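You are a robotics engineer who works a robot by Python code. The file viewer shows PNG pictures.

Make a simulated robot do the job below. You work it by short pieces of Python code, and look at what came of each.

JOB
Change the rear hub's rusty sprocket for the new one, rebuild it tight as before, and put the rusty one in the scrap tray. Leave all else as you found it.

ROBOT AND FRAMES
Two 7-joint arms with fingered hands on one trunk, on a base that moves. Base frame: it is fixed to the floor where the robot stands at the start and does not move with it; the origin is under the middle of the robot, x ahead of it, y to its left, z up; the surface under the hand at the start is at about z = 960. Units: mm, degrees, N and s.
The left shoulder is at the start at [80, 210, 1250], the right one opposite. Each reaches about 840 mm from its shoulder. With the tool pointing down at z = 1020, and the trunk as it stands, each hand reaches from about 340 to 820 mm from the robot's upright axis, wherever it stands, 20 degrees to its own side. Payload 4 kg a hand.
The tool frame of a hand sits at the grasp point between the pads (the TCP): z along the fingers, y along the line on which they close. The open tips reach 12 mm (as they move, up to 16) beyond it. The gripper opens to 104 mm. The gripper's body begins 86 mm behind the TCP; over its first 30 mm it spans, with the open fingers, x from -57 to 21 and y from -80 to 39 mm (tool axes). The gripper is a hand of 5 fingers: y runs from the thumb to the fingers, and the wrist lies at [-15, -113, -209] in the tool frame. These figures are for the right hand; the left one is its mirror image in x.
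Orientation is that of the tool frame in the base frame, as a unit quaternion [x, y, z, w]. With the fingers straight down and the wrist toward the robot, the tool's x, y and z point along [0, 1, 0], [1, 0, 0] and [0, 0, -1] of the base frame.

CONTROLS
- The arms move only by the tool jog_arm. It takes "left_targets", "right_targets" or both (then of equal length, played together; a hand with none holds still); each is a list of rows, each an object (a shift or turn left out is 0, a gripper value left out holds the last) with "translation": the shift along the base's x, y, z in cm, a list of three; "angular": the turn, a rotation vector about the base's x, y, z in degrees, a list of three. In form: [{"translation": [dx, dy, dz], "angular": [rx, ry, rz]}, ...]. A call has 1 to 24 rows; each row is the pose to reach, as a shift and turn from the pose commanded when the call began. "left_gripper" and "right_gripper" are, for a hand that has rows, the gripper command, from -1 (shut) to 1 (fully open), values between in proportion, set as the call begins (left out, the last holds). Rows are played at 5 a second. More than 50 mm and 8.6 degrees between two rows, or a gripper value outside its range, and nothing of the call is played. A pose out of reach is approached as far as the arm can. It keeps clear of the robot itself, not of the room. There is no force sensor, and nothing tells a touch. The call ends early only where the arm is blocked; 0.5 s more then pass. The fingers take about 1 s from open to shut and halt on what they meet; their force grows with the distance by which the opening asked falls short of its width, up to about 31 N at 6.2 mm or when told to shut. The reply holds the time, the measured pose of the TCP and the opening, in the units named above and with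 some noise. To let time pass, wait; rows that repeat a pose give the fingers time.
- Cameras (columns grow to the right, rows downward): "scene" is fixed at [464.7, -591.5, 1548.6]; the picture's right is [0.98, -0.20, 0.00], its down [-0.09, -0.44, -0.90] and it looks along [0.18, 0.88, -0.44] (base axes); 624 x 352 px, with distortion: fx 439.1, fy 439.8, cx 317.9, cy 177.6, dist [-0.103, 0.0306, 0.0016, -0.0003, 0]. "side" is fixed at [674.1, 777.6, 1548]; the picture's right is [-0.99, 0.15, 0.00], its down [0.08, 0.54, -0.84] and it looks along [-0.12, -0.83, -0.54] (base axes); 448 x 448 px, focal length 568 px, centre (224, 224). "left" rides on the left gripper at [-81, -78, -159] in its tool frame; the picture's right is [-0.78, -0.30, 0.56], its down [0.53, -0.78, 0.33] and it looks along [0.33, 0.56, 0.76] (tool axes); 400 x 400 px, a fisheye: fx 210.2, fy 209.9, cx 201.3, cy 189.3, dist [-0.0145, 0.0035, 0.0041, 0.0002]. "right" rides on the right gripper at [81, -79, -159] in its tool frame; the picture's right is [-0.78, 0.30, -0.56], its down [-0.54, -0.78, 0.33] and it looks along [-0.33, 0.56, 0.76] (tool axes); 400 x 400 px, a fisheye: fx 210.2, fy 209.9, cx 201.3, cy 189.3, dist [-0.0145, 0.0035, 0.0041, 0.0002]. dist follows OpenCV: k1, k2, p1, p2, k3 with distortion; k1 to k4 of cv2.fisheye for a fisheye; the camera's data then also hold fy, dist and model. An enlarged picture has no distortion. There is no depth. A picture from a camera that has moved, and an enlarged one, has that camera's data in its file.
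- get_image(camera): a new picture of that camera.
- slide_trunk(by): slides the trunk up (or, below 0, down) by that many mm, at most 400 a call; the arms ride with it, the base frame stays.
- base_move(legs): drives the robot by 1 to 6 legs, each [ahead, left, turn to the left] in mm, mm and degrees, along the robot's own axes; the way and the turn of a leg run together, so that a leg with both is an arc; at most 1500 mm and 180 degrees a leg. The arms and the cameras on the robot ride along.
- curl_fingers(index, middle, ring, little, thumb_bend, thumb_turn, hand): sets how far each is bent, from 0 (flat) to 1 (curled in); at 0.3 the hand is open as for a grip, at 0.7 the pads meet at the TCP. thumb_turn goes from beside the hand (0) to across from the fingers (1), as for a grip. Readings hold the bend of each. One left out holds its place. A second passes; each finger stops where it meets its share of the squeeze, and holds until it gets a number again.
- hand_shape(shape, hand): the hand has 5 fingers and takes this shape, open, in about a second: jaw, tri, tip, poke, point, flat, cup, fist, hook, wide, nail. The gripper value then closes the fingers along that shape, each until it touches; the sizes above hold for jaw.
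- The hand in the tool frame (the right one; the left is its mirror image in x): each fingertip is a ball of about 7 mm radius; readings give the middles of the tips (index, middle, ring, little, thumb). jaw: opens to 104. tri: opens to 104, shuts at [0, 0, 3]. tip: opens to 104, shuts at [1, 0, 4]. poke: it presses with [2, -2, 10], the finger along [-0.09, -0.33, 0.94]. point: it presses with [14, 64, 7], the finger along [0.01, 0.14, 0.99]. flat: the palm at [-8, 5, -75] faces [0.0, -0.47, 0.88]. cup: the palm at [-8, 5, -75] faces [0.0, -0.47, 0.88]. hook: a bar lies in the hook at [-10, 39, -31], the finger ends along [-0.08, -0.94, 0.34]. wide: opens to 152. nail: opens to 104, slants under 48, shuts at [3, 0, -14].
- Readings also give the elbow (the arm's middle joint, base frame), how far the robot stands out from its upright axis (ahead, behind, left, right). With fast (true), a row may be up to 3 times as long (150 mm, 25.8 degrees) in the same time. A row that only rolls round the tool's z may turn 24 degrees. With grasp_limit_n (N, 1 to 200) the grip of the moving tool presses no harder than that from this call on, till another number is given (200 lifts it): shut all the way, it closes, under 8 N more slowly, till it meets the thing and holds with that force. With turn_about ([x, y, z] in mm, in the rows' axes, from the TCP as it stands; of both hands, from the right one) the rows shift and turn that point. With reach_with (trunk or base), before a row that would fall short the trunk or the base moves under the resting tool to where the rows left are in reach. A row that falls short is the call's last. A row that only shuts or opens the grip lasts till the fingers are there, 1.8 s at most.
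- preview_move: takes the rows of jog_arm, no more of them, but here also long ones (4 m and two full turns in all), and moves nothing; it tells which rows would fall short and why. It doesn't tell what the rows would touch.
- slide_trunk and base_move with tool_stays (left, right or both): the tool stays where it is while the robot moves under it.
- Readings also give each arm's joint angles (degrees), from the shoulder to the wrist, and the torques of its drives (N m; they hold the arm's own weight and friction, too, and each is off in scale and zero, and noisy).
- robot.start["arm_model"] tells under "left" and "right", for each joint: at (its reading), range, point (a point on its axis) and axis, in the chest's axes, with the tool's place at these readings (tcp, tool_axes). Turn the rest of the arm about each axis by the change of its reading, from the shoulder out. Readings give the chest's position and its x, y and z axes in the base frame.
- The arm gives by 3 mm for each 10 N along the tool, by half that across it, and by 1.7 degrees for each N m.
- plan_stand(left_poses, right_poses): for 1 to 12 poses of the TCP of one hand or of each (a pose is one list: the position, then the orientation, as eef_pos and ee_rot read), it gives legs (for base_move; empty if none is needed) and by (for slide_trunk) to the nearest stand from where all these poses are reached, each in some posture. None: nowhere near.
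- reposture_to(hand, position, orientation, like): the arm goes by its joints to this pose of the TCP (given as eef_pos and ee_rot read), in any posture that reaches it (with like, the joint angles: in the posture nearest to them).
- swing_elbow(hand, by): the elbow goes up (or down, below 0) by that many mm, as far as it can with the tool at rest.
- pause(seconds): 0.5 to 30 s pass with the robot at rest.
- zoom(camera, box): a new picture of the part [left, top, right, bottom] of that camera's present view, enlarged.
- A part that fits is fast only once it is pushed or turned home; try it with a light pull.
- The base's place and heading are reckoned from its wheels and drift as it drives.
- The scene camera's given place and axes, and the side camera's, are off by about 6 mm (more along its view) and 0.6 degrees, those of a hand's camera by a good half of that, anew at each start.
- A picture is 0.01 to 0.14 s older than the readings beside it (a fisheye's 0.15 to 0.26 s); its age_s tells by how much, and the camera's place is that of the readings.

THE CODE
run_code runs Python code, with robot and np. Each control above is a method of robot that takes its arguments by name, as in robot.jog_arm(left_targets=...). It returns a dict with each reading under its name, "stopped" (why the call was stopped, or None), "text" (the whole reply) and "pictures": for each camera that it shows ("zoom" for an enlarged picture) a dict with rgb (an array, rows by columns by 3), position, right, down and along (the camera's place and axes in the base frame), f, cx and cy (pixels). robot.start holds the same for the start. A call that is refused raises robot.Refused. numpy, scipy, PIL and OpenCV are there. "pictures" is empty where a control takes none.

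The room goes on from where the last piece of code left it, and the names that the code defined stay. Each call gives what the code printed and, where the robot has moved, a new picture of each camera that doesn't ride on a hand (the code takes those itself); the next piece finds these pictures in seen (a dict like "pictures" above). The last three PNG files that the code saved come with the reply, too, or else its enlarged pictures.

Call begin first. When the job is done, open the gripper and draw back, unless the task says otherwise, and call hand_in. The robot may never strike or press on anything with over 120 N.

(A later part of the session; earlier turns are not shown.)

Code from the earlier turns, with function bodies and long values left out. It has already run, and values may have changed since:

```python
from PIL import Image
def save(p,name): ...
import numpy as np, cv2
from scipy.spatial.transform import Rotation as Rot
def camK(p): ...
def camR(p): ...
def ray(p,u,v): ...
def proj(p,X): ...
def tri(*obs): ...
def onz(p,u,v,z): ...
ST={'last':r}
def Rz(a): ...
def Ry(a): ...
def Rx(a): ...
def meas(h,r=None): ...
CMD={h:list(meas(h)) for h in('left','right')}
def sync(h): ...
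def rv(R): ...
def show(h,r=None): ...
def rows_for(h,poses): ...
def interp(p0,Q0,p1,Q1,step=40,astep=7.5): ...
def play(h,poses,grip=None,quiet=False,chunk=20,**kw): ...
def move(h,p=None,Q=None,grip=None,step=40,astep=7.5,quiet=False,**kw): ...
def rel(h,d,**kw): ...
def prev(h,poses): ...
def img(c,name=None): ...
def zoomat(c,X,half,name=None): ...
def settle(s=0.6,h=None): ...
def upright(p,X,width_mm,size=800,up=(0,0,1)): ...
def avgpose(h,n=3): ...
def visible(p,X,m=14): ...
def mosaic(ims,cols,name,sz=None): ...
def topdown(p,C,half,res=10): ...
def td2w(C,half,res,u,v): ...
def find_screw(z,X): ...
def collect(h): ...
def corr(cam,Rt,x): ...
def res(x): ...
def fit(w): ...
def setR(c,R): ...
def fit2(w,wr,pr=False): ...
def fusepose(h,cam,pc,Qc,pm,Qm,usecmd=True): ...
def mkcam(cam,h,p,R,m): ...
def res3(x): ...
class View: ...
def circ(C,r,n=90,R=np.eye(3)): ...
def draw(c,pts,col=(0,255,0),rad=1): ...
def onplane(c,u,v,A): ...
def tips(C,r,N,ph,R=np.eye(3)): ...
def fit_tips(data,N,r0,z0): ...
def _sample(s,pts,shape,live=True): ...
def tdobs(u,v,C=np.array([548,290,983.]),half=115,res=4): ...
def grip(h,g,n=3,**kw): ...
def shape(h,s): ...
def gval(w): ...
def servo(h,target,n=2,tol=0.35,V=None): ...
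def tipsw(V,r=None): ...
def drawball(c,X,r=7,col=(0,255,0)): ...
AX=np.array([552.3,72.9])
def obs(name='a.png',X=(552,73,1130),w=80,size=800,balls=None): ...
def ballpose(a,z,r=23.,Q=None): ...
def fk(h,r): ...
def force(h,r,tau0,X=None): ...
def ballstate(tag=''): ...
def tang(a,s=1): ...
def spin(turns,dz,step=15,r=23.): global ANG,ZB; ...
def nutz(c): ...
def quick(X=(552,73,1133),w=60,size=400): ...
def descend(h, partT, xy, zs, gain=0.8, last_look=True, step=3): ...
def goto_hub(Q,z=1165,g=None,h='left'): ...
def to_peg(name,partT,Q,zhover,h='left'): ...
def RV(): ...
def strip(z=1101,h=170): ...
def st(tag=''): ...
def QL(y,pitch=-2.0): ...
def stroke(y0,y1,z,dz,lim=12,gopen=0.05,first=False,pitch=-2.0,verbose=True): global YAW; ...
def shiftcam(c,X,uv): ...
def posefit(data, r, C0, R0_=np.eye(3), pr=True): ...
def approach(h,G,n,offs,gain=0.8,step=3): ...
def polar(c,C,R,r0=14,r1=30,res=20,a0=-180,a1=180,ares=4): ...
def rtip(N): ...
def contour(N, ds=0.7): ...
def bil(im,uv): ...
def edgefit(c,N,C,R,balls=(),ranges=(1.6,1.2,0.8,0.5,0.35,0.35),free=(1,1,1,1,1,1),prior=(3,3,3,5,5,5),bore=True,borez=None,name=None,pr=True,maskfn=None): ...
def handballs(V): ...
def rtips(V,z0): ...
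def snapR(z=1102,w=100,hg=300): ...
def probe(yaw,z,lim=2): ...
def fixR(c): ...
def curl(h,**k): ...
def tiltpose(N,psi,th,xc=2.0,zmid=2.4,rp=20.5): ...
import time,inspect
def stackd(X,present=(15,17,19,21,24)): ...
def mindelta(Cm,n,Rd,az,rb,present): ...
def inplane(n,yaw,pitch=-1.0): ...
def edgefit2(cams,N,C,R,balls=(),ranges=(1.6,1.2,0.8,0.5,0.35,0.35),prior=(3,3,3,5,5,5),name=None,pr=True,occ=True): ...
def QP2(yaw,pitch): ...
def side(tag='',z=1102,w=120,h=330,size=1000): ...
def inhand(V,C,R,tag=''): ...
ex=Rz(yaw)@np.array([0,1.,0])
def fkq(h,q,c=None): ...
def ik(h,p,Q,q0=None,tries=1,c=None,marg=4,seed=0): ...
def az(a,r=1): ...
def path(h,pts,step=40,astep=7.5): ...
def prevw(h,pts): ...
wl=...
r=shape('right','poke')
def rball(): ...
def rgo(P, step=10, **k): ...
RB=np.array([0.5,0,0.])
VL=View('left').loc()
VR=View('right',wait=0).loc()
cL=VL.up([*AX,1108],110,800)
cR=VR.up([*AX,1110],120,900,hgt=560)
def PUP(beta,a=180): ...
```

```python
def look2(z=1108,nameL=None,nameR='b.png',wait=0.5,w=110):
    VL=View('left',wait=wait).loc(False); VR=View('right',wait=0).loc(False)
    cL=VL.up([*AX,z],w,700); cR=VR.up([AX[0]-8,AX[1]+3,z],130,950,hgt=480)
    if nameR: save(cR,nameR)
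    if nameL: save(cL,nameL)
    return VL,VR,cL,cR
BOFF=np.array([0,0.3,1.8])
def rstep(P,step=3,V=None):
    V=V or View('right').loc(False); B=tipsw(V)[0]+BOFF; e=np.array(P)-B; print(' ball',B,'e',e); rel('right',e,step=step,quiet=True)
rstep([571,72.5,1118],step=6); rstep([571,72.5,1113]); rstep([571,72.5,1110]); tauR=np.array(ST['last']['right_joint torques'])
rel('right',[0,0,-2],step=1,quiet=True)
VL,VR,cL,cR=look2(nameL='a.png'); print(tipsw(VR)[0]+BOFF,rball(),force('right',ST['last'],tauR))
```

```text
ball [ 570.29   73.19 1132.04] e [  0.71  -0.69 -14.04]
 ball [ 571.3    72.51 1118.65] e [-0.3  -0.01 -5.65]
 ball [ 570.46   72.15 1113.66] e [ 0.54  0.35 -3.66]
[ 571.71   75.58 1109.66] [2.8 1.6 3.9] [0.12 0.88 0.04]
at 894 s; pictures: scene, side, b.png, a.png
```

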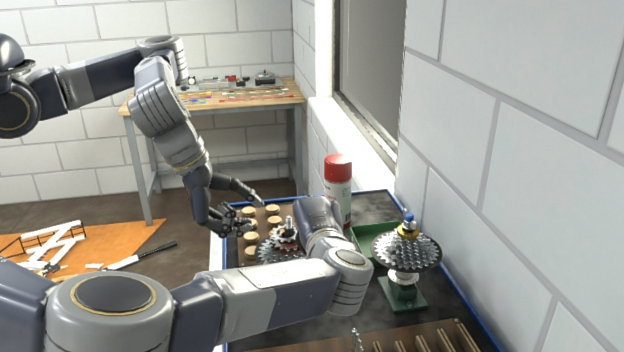

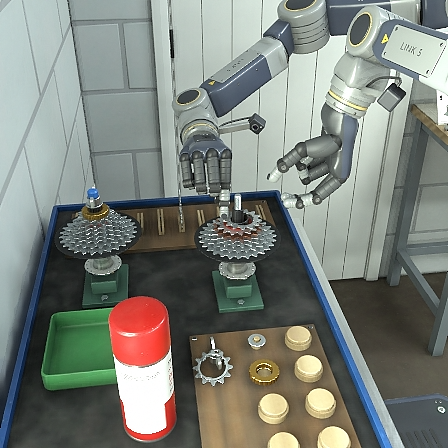

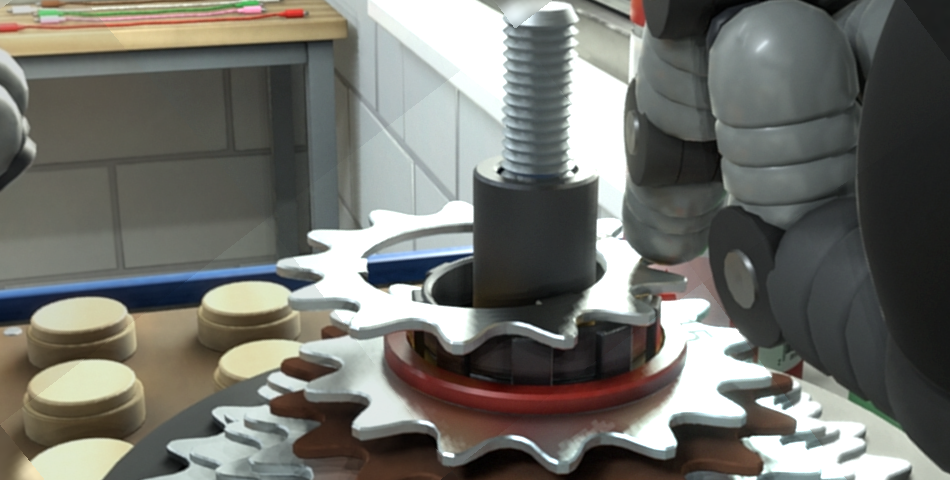

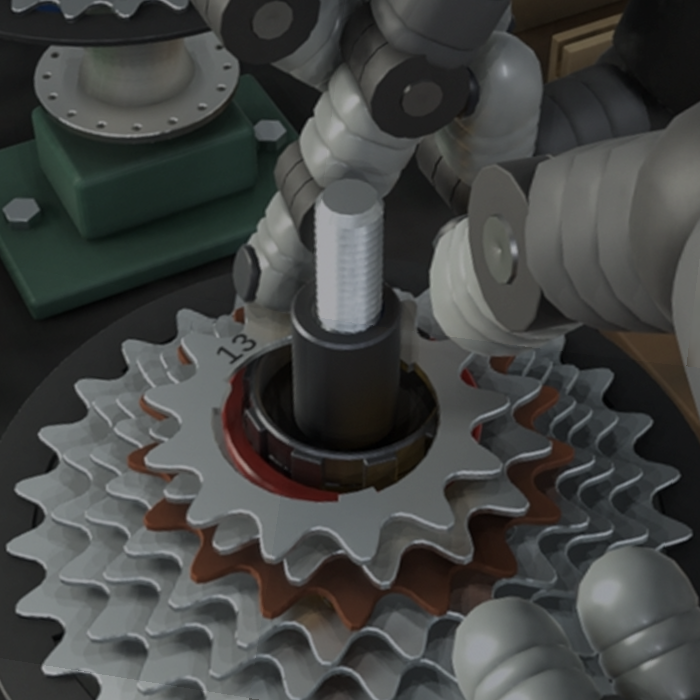

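```python
rel('right',[1.2,-1.5,-2.0],step=1.5,quiet=True)
VL,VR,cL,cR=look2(); print(tipsw(VR)[0]+BOFF,rball(),force('right',ST['last'],tauR))
Cx,Rx_=edgefit2([cL,cR],13,np.array([546,79.5,1105]),Ry(6)@Rz(16.8),ranges=(2.5,2,1.6,1.2,0.8,0.5,0.35,0.35),name='a.png')
```

```text
[ 574.21   73.   1107.45] [1.6 1.2 3.2] [1.23 1.33 1.55]
fit2 N 13 C [ 546.31   78.57 1105.13] off [-5.99  5.67] tilt 7.2 low az 12 yaw 18.3 [(252, 163), (239, 146)]
at 895 s; pictures: scene, side, b.png, a.png
```

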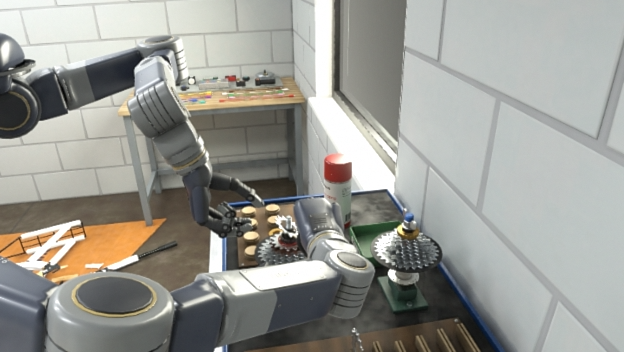

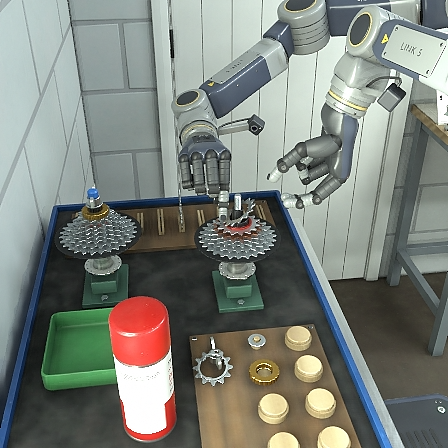

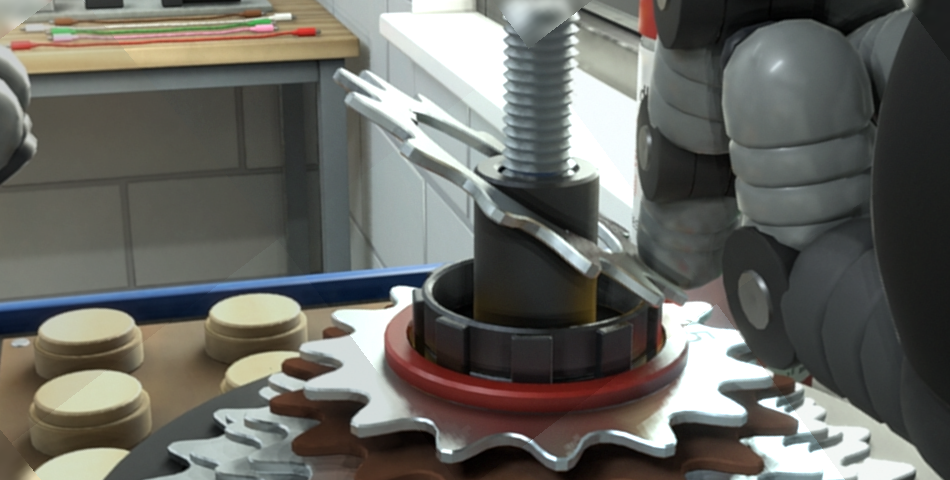

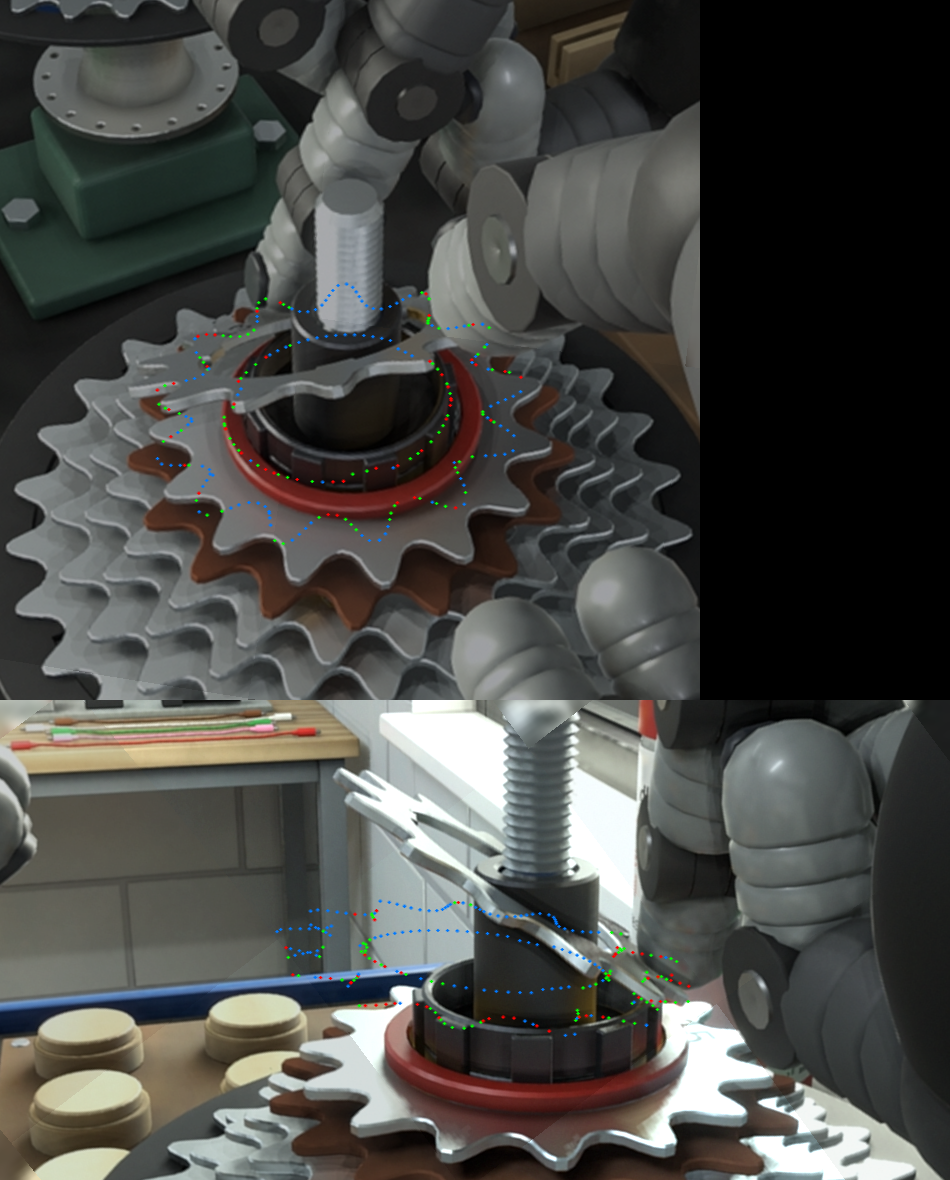

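```python
def tiltR(t,a,yw): return Rot.from_rotvec(np.radians(t)*az(a+90)).as_matrix()@Rz(yw)
for t_,a_,y_ in ((34,12,17),(34,20,22),(34,15,11)):
    Cx,Rx_=edgefit2([cL,cR],13,np.array([550,78.5,1115.5]),tiltR(t_,a_,y_),ranges=(3,2.5,2,1.6,1.2,0.8,0.5,0.35,0.35),name='a%d.png'%y_,prior=(4,4,4,8,8,8))
```

```text
fit2 N 13 C [ 550.82   78.56 1115.09] off [-1.48  5.66] tilt 36.2 low az 7 yaw 16.5 [(262, 158), (357, 196)]
fit2 N 13 C [ 550.29   78.96 1114.59] off [-2.01  6.06] tilt 36.7 low az 12 yaw 24.2 [(248, 153), (315, 206)]
fit2 N 13 C [ 550.04   79.49 1115.28] off [-2.26  6.59] tilt 35.4 low az 7 yaw 13.9 [(256, 158), (340, 256)]
at 895 s; pictures: a17.png, a22.png, a11.png
```

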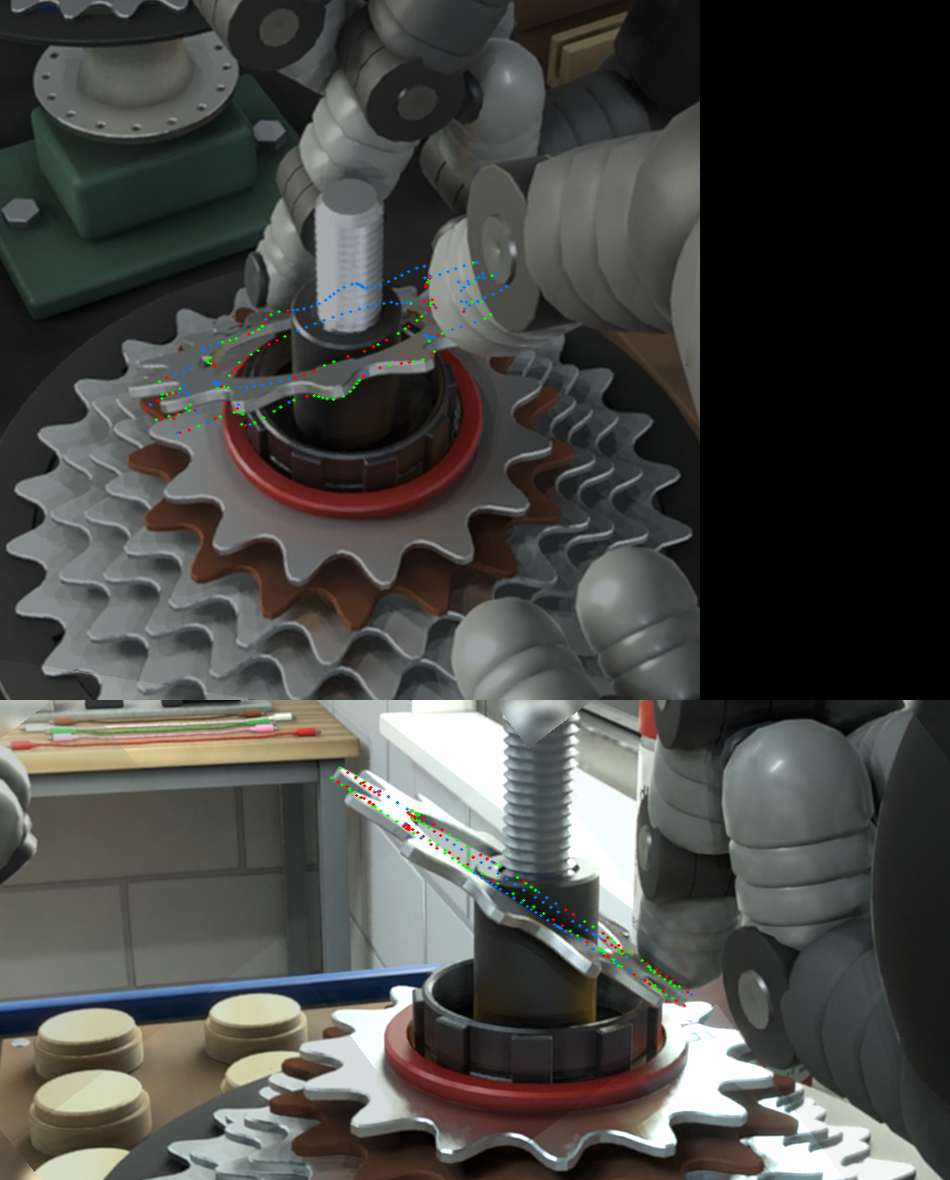

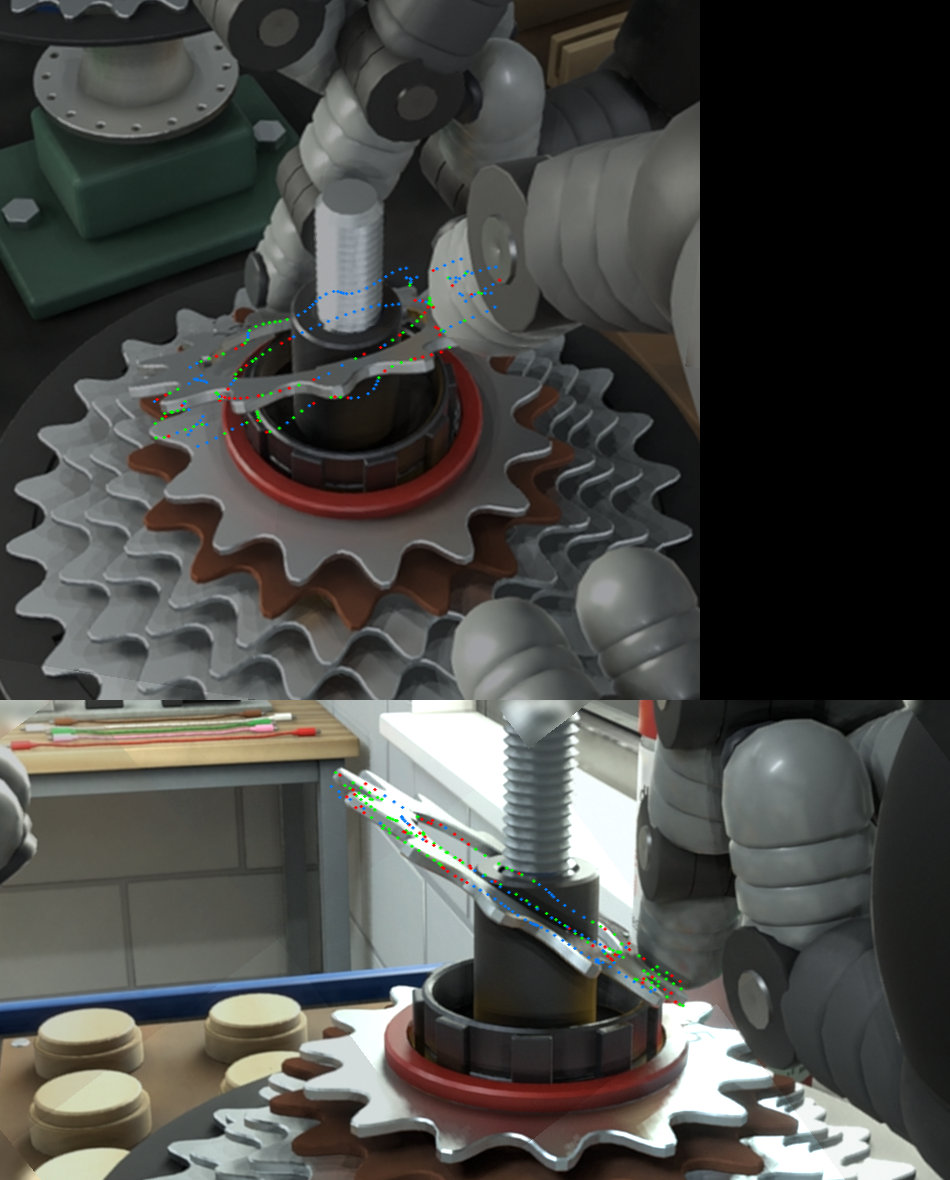

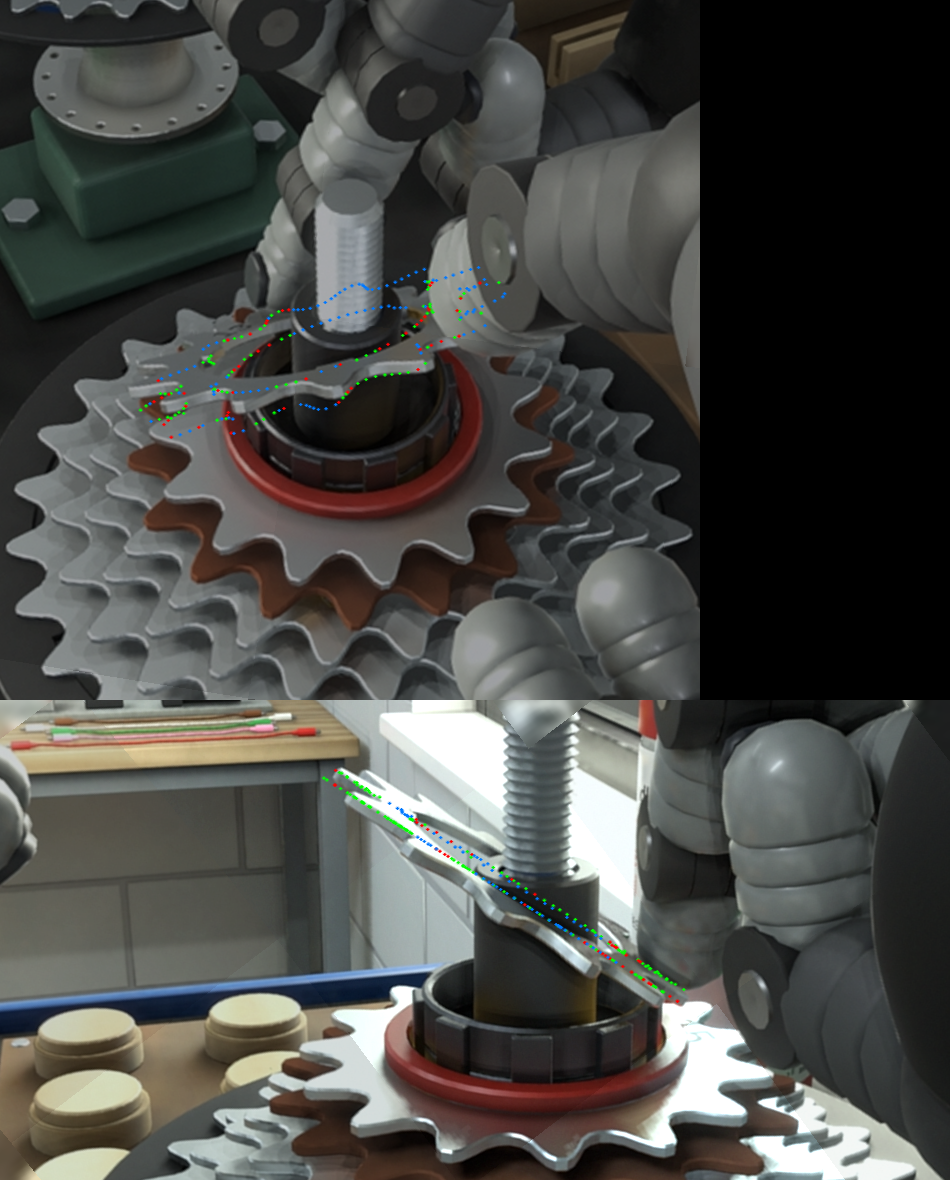

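```python
for t_,a_,y_ in ((35,-6,14),(35,-4,19)):
    Cx,Rx_=edgefit2([cL,cR],13,np.array([550,79.5,1115]),tiltR(t_,a_,y_),ranges=(2.5,2,1.6,1.2,0.8,0.5,0.35,0.35),name='a.png',prior=(4,4,4,8,8,8))
```

```text
fit2 N 13 C [ 550.02   79.22 1115.18] off [-2.28  6.32] tilt 35.5 low az -5 yaw 15.3 [(292, 179), (340, 201)]
fit2 N 13 C [ 550.9    79.29 1114.81] off [-1.4   6.39] tilt 34.2 low az -5 yaw 15.8 [(284, 185), (362, 218)]
at 895 s; pictures: a.png
```

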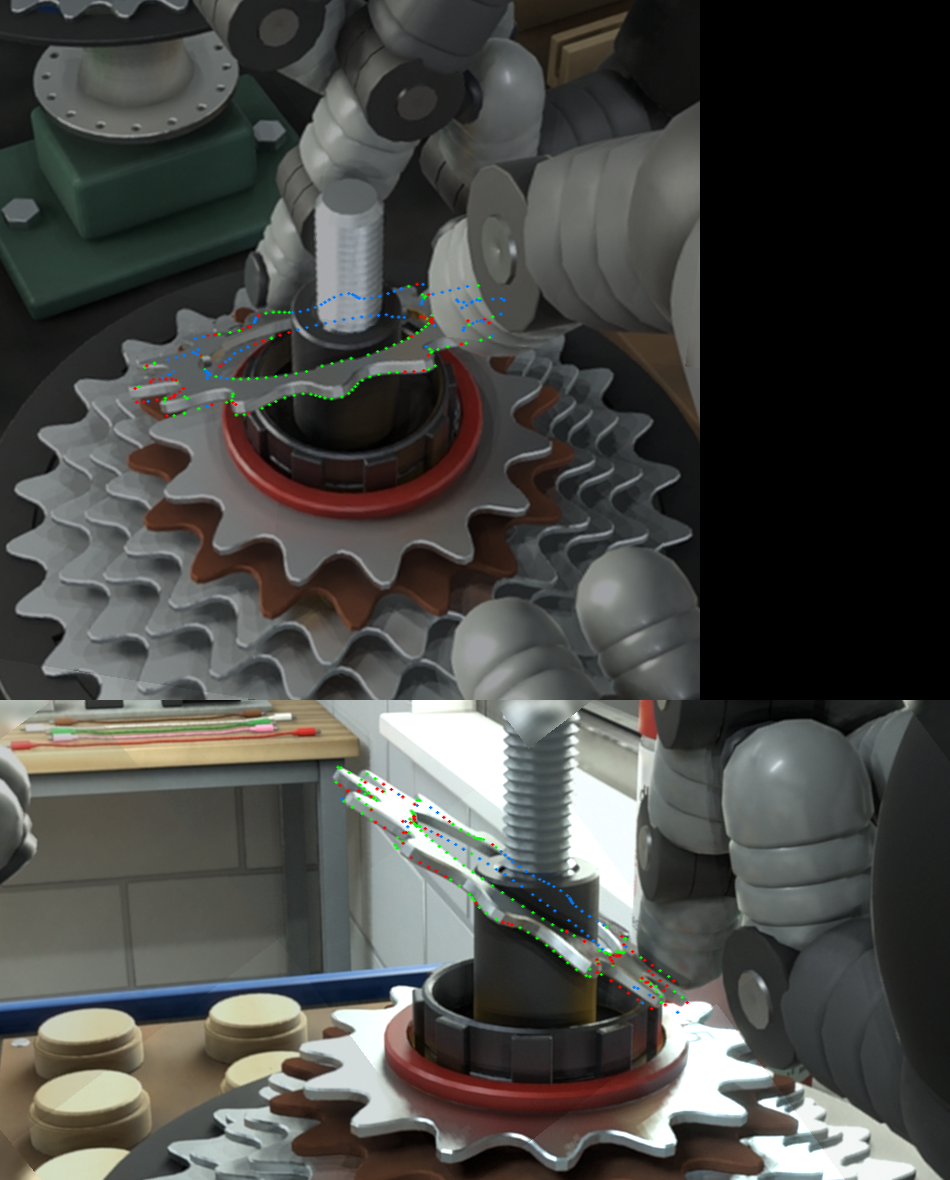

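```python
def pinchpose(C,R,a,d,dy=0.0):
    n=R[:,2]; Cm=C-0.875*n; e=az(a); e[2]=-(e[:2]@n[:2])/n[2]; e/=np.linalg.norm(e)
    z=-e; y=-n; Q=np.c_[np.cross(y,z),y,z]
    return Cm+e*(d+3.3)+y*dy,Q
Cx=np.array([550.4,79.3,1115.0])
G,Q=pinchpose(Cx,Rx_,175,21,1.0); print(G,rv(Q@PUP(35,175).T))
move('left',G-Q[:,2]*24+[1.2,0,0],Q,grip=gval(12),step=15,quiet=True)
VL,VR,cL,cR=look2(z=1118); print(VL.p-(G-Q[:,2]*24),VL.r['left_fingertips'])
Cx,Rx_=edgefit2([cL,cR],13,Cx,Rx_,ranges=(2,1.6,1.2,0.8,0.5,0.35,0.35),name='a.png',prior=(4,4,4,8,8,8),balls=handballs(VL))
```

```text
[ 529.32   81.14 1127.1 ] [-0.05 -0.83 -0.01]
[ 0.69 -0.64  0.56] [[-7.7, 7.6, 1.7], [9.0, 5.0, 0.6], [25.0, -6.7, -58.5], [36.8, -8.1, -65.2], [-1.1, -2.6, -2.3]]
fit2 N 13 C [ 550.41   78.97 1115.55] off [-1.89  6.07] tilt 34.2 low az -3 yaw 19.1 [(191, 126), (267, 166)]
at 897 s; pictures: scene, side, b.png, a.png
```

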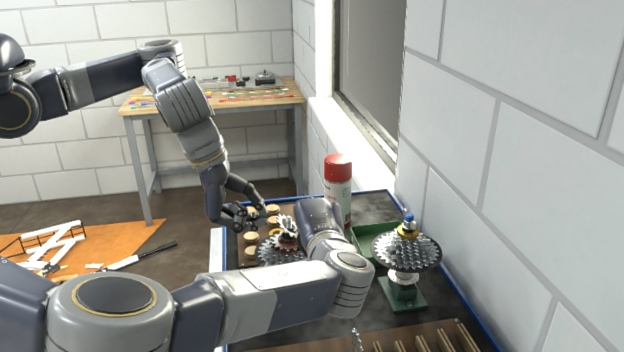

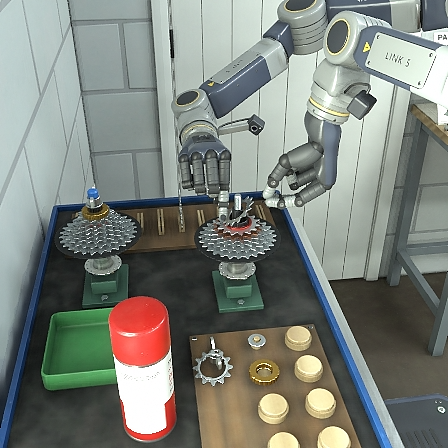

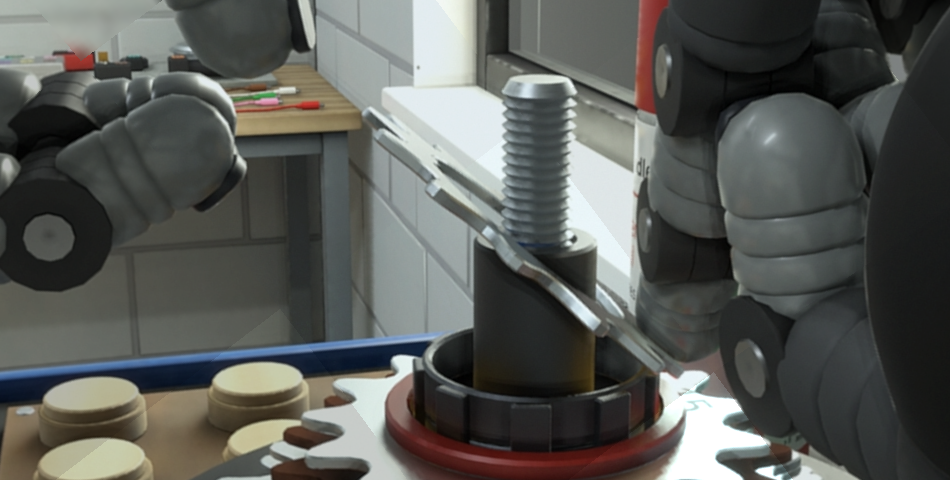

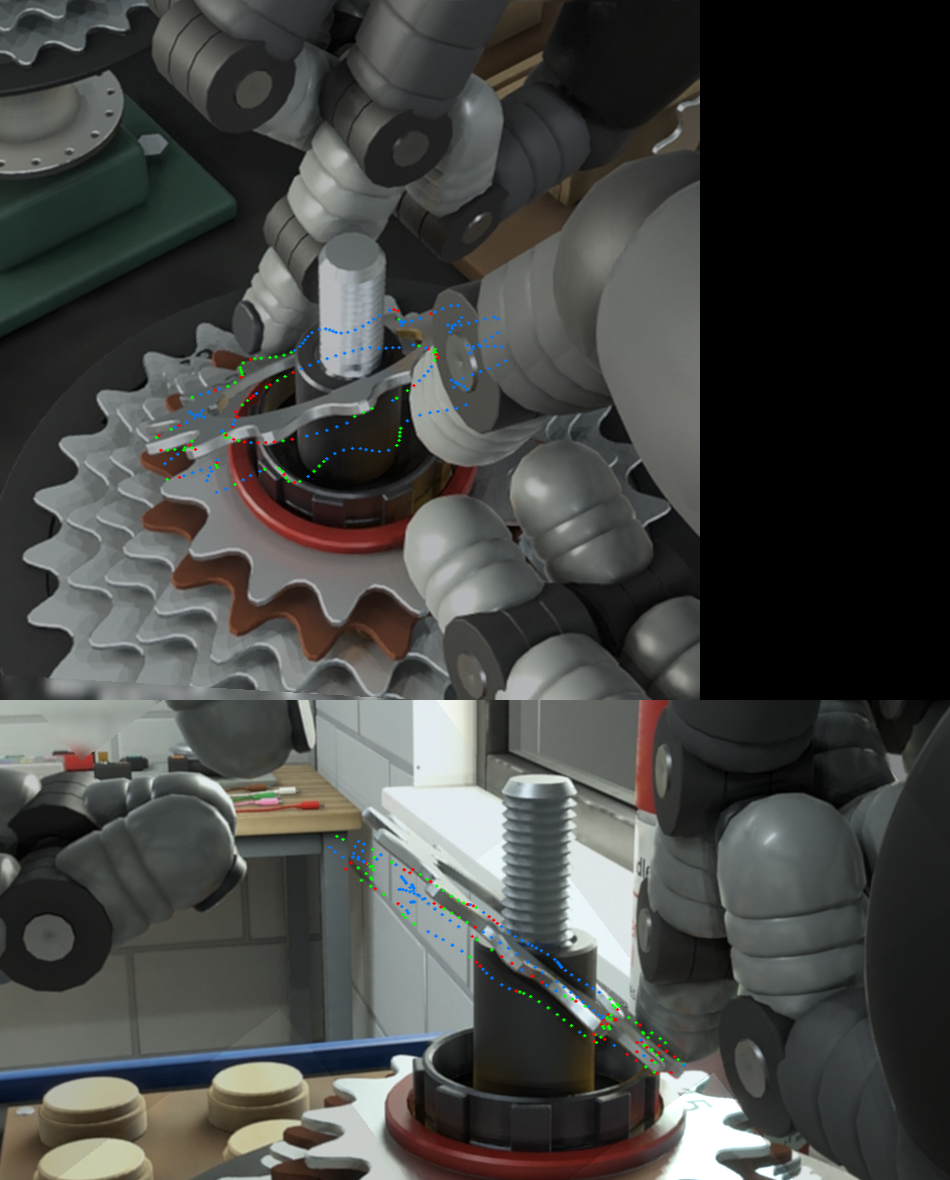

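```python
for k in range(3):
    w,T=grip('left',gval(12),n=1); print(ST['last']['t'],w,T[[0,1,4]].tolist(),ST['last']['left_bend'])
VL,VR,cL,cR=look2(z=1122,wait=0,nameL='a.png')
```

```text
897.3 10.7 [[-9.4, 12.5, 4.7], [8.5, 12.6, 3.6], [-0.6, -13.7, 3.5]] [0.65, 0.65, 0.95, 0.96, 0.66, 1.0]
897.9 10.7 [[-9.4, 12.5, 4.7], [8.5, 12.6, 3.6], [-0.6, -13.7, 3.5]] [0.65, 0.65, 0.95, 0.96, 0.66, 1.0]
898.3 10.7 [[-9.4, 12.5, 4.7], [8.5, 12.6, 3.6], [-0.6, -13.7, 3.5]] [0.65, 0.65, 0.95, 0.96, 0.66, 1.0]
at 898 s; pictures: scene, side, b.png, a.png
```

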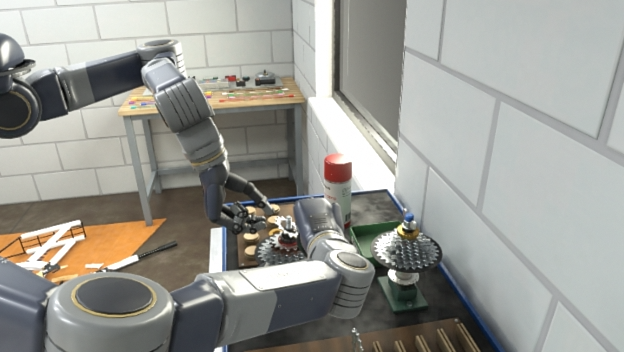

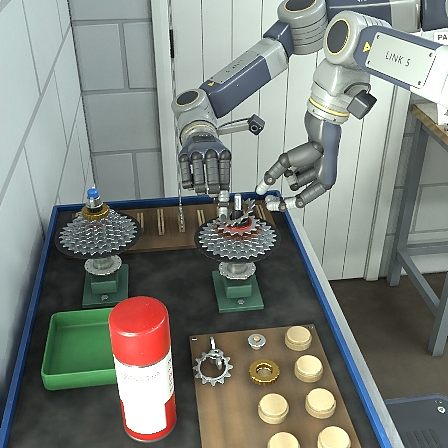

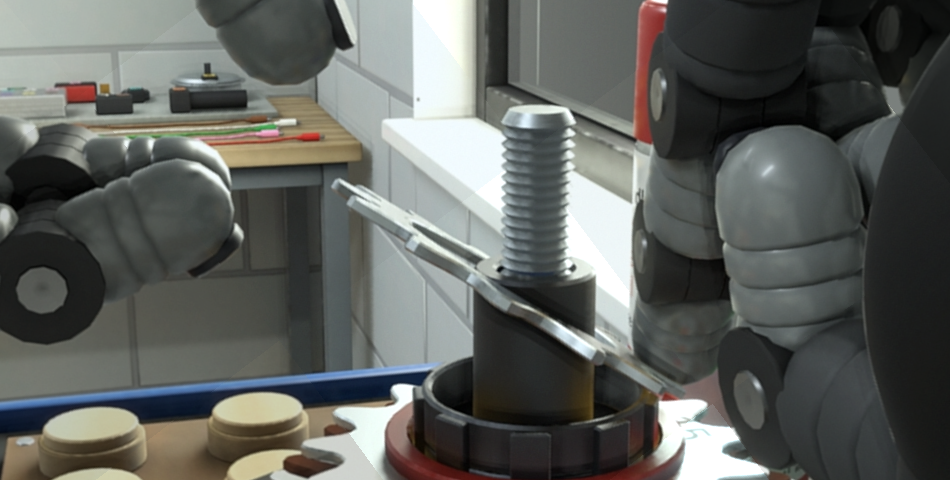

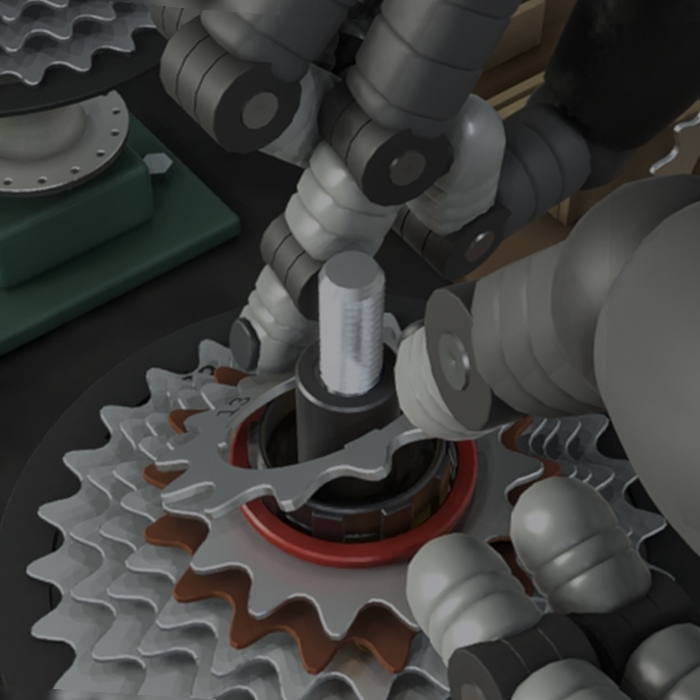

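```python
best=None
for t_,a_,y_ in ((31,-3,16),):
    Cx,Rx_=edgefit2([cL,cR],13,np.array([549.7,79.3,1113.5]),tiltR(t_,a_,y_),ranges=(2.5,2,1.6,1.2,0.8,0.5,0.35,0.35),name='c.png',prior=(4,4,4,8,8,8),balls=handballs(VL))
G,Q=pinchpose(Cx,Rx_,175,21,0.0); print(G); dcmd=CMD['left'][0]-VL.p
play('left',path('left',[(G-Q[:,2]*15+dcmd,Q),(G+dcmd,Q)],step=6),quiet=True)
VL,VR,cL,cR=look2(z=1120,nameL='a.png'); print(VL.p-G)
```

```text
fit2 N 13 C [ 550.59   79.85 1114.61] off [-1.71  6.95] tilt 32.9 low az 1 yaw 18.5 [(237, 212), (368, 274)]
[ 529.75   81.62 1127.02]
[-0.09  0.6   0.57]
at 900 s; pictures: scene, side, c.png, b.png, a.png
```

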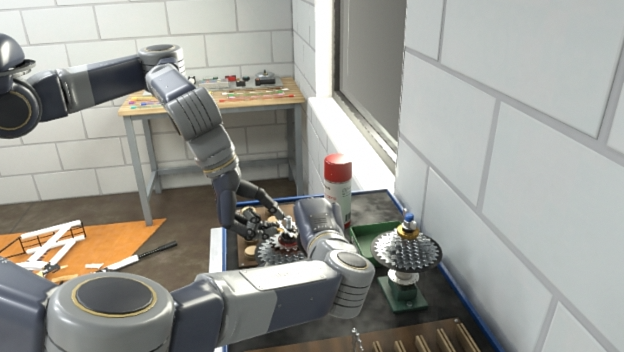

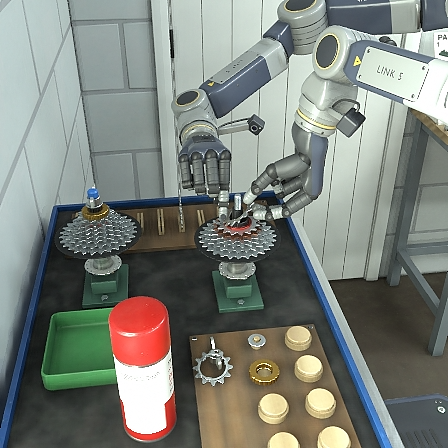

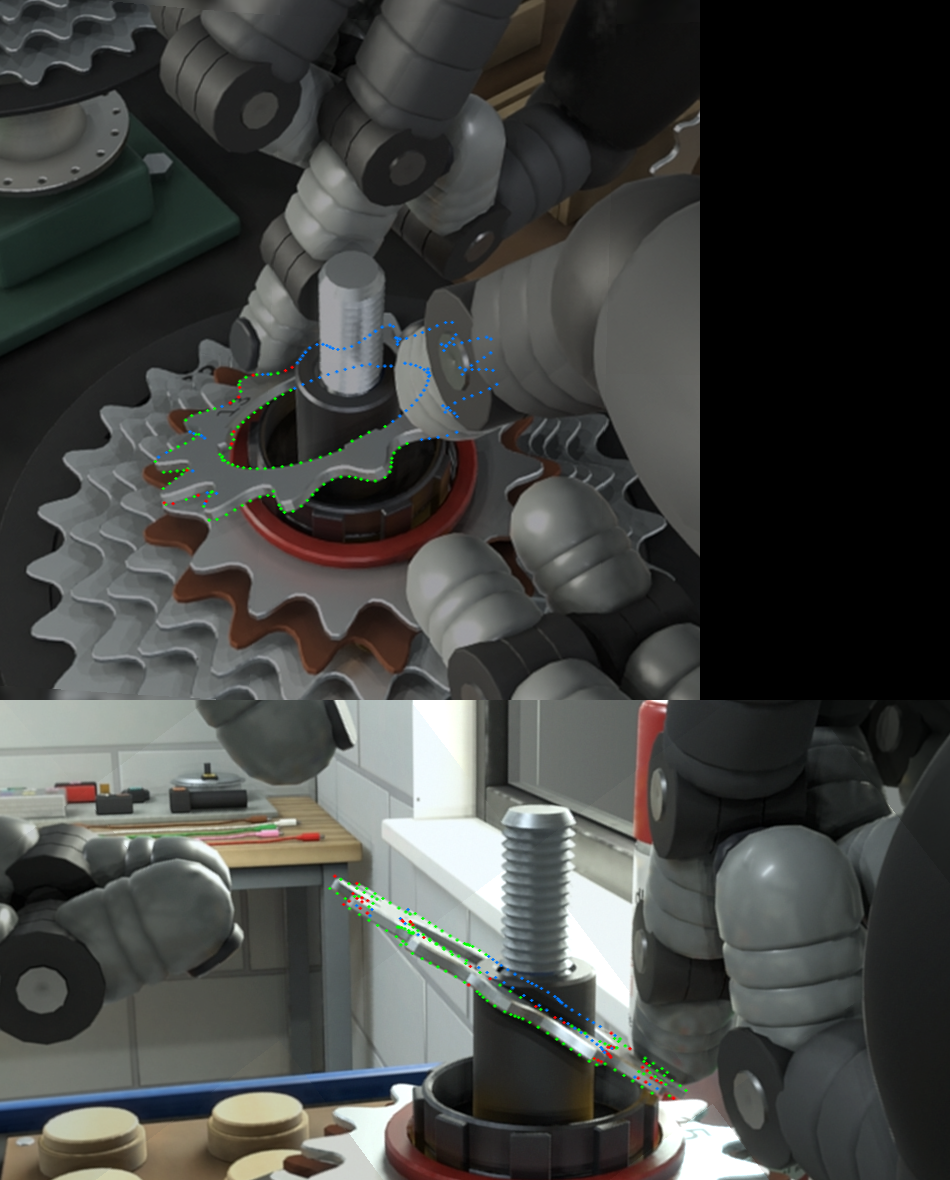

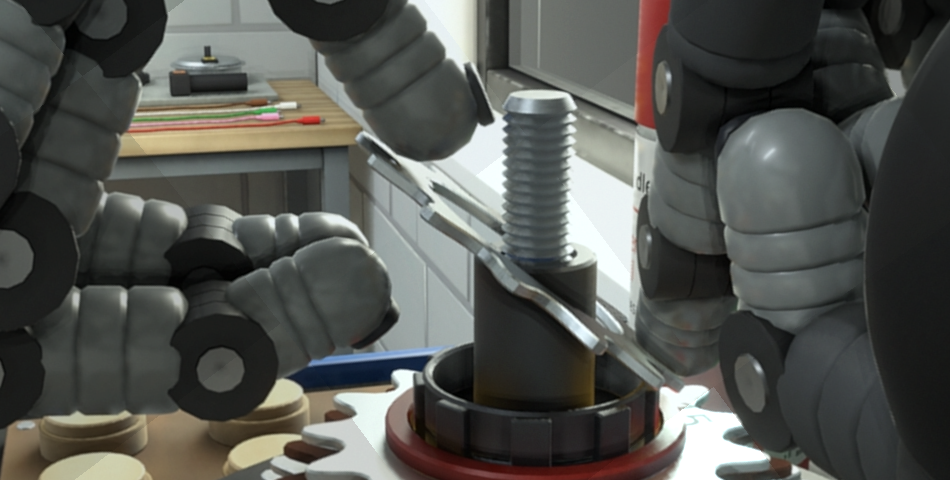

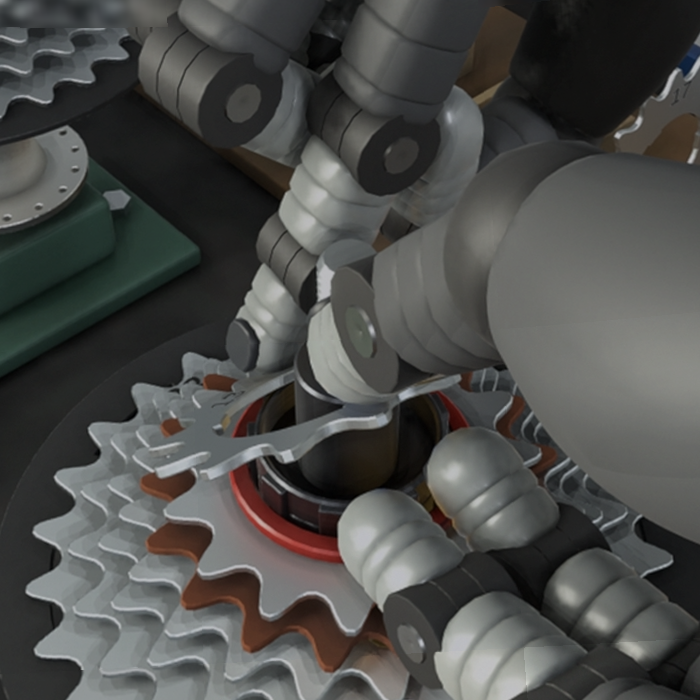

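```python
w,T=grip('left',-1,n=3,grasp_limit_n=10); print(ST['last']['t'],w,T[[0,1,4]].tolist())
rel('right',[10,0,6],step=6,quiet=True); rel('right',[18,-6,0],step=12,quiet=True)
VL,VR,cL,cR=look2(z=1120); print(VL.r['left_fingertips'],VL.p-G)
Cx,Rx_=edgefit2([cL,cR],13,Cx,Rx_,ranges=(2.5,2,1.6,1.2,0.8,0.5,0.35,0.35),name='a.png',prior=(4,4,4,8,8,8),balls=handballs(VL)); inhand(VL,Cx,Rx_)
```

```text
901.8 0.0 [[-9.1, 6.2, 3.8], [9.5, 6.4, 4.6], [0.4, -5.3, 2.6]]
[[-9.1, 6.2, 3.8], [8.9, 5.6, 4.0], [25.3, -4.1, -66.4], [37.3, -4.4, -70.2], [0.4, -5.3, 2.6]] [-0.15  0.58  0.6 ]
fit2 N 13 C [ 550.97   79.82 1115.51] off [-1.33  6.92] tilt 30.9 low az -0 yaw 19.4 [(207, 162), (260, 229)]
 centre in tool [ 0.62 -0.55 24.65] n in tool [ 0.02 -1.   -0.03] delta [-6.2 -5.3  5.5] r [23.16 22.47 21.88]
at 904 s; pictures: scene, side, b.png, a.png
```

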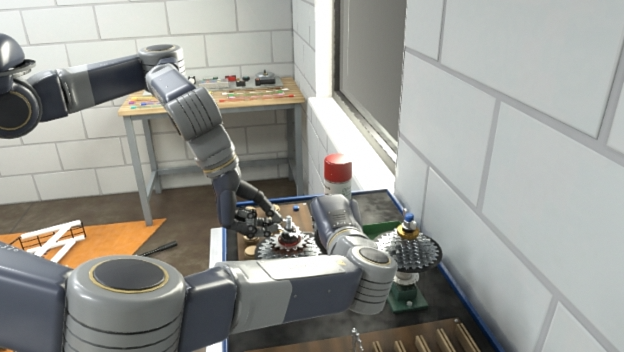

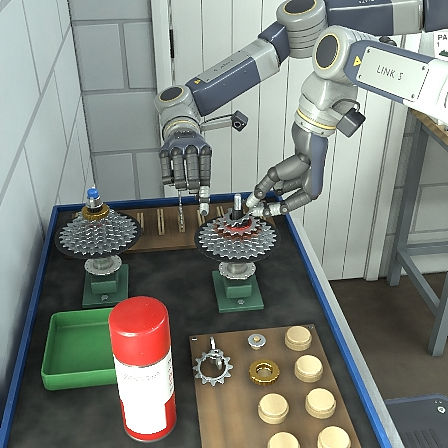

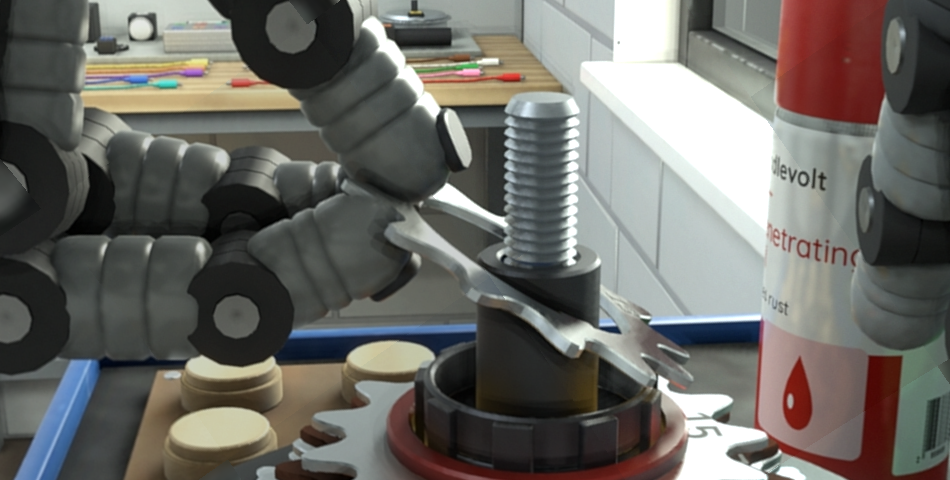

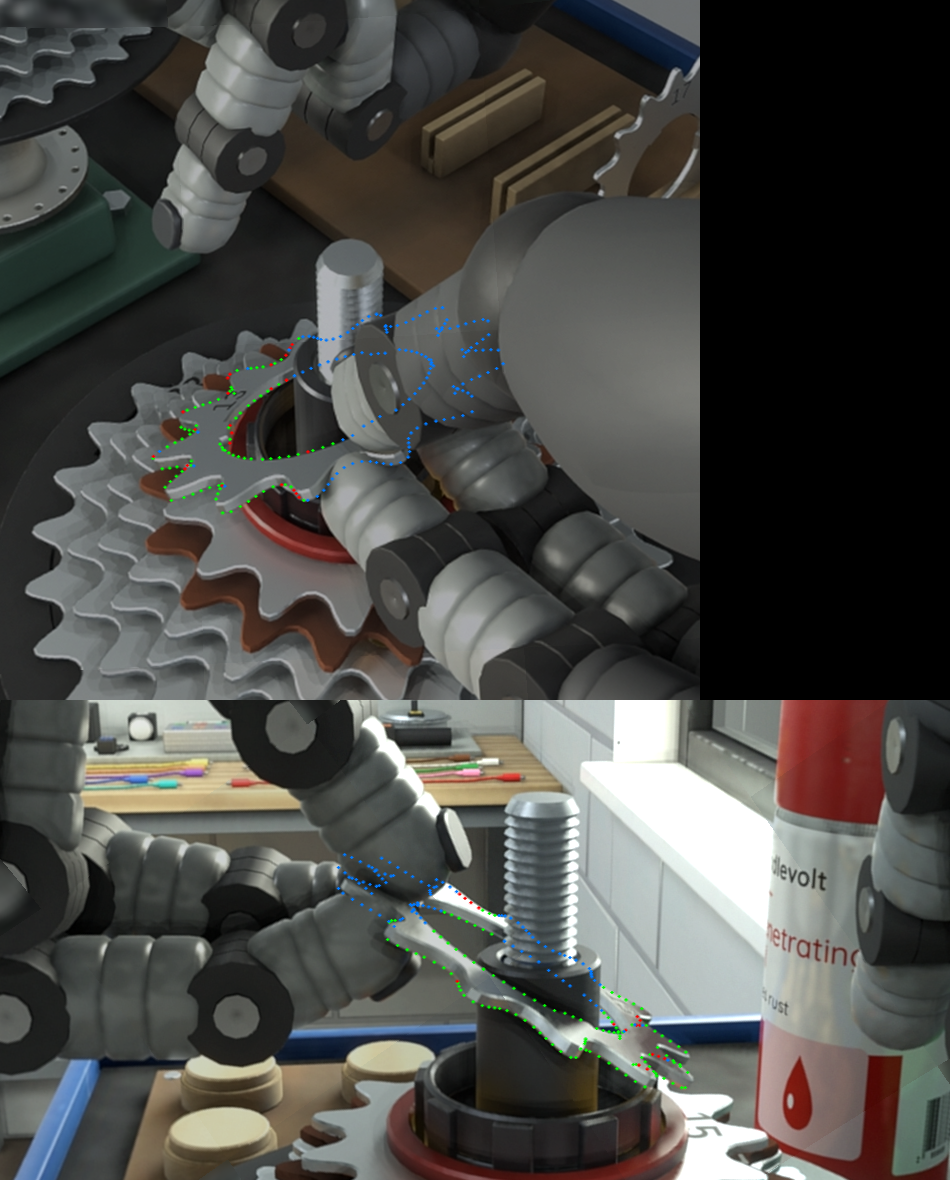

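```python
IH={}
def sethand(N,V,C,R): IH['N']=N; IH['C']=V.R.T@(C-V.p); IH['R']=V.R.T@R
def handfit(V,cams=None,name='a.png',ranges=(1.6,1.2,0.8,0.5,0.35,0.35),upd=True):
    C=V.p+V.R@IH['C']; R=V.R@IH['R']; cams=cams or [V.up(C,90,700)]
    C,R=edgefit2(cams,IH['N'],C,R,ranges=ranges,name=name,balls=handballs(V)); inhand(V,C,R)
    print(' spin in hand',rv(IH['R'].T@V.R.T@R).round(1))
    if upd: sethand(IH['N'],V,C,R)
    return C,R
def carry(C,Q,h='left'): return np.array(C,float)-Q@IH['C']+[1.2,0,0],Q
sethand(13,VL,Cx,Rx_)
play('left',path('left',[carry([AX[0],AX[1]+2,1123],PUP(25,178)),carry([*AX,1160],PUP(12,180)),carry([*AX,1175],PUP(0,180))],step=12),quiet=True)
VL=View('left').loc(False); VR=View('right',wait=0).loc(False); C=VL.p+VL.R@IH['C']
handfit(VL,[VL.up(C,90,600),VR.up(C,100,700,hgt=350)]); print(ST['last']['t'],ST['last']['left_fingertips'])
```

```text
fit2 N 13 C [ 553.81   71.47 1175.8 ] off [ 1.51 -1.43] tilt 2.2 low az 179 yaw 23.1 [(231, 187), (357, 265)]
 centre in tool [ 1.39  0.39 27.07] n in tool [-0.   -1.   -0.04] delta [-4.91 -4.36  6.6 ] r [25.72 24.43 24.26]
 spin in hand [-1.1  0.3 -0.9]
906.4 [[-9.1, 6.2, 3.8], [8.9, 5.6, 4.0], [25.3, -4.1, -66.4], [37.3, -4.4, -70.2], [0.4, -5.3, 2.6]]
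at 906 s; pictures: scene, side, a.png
```

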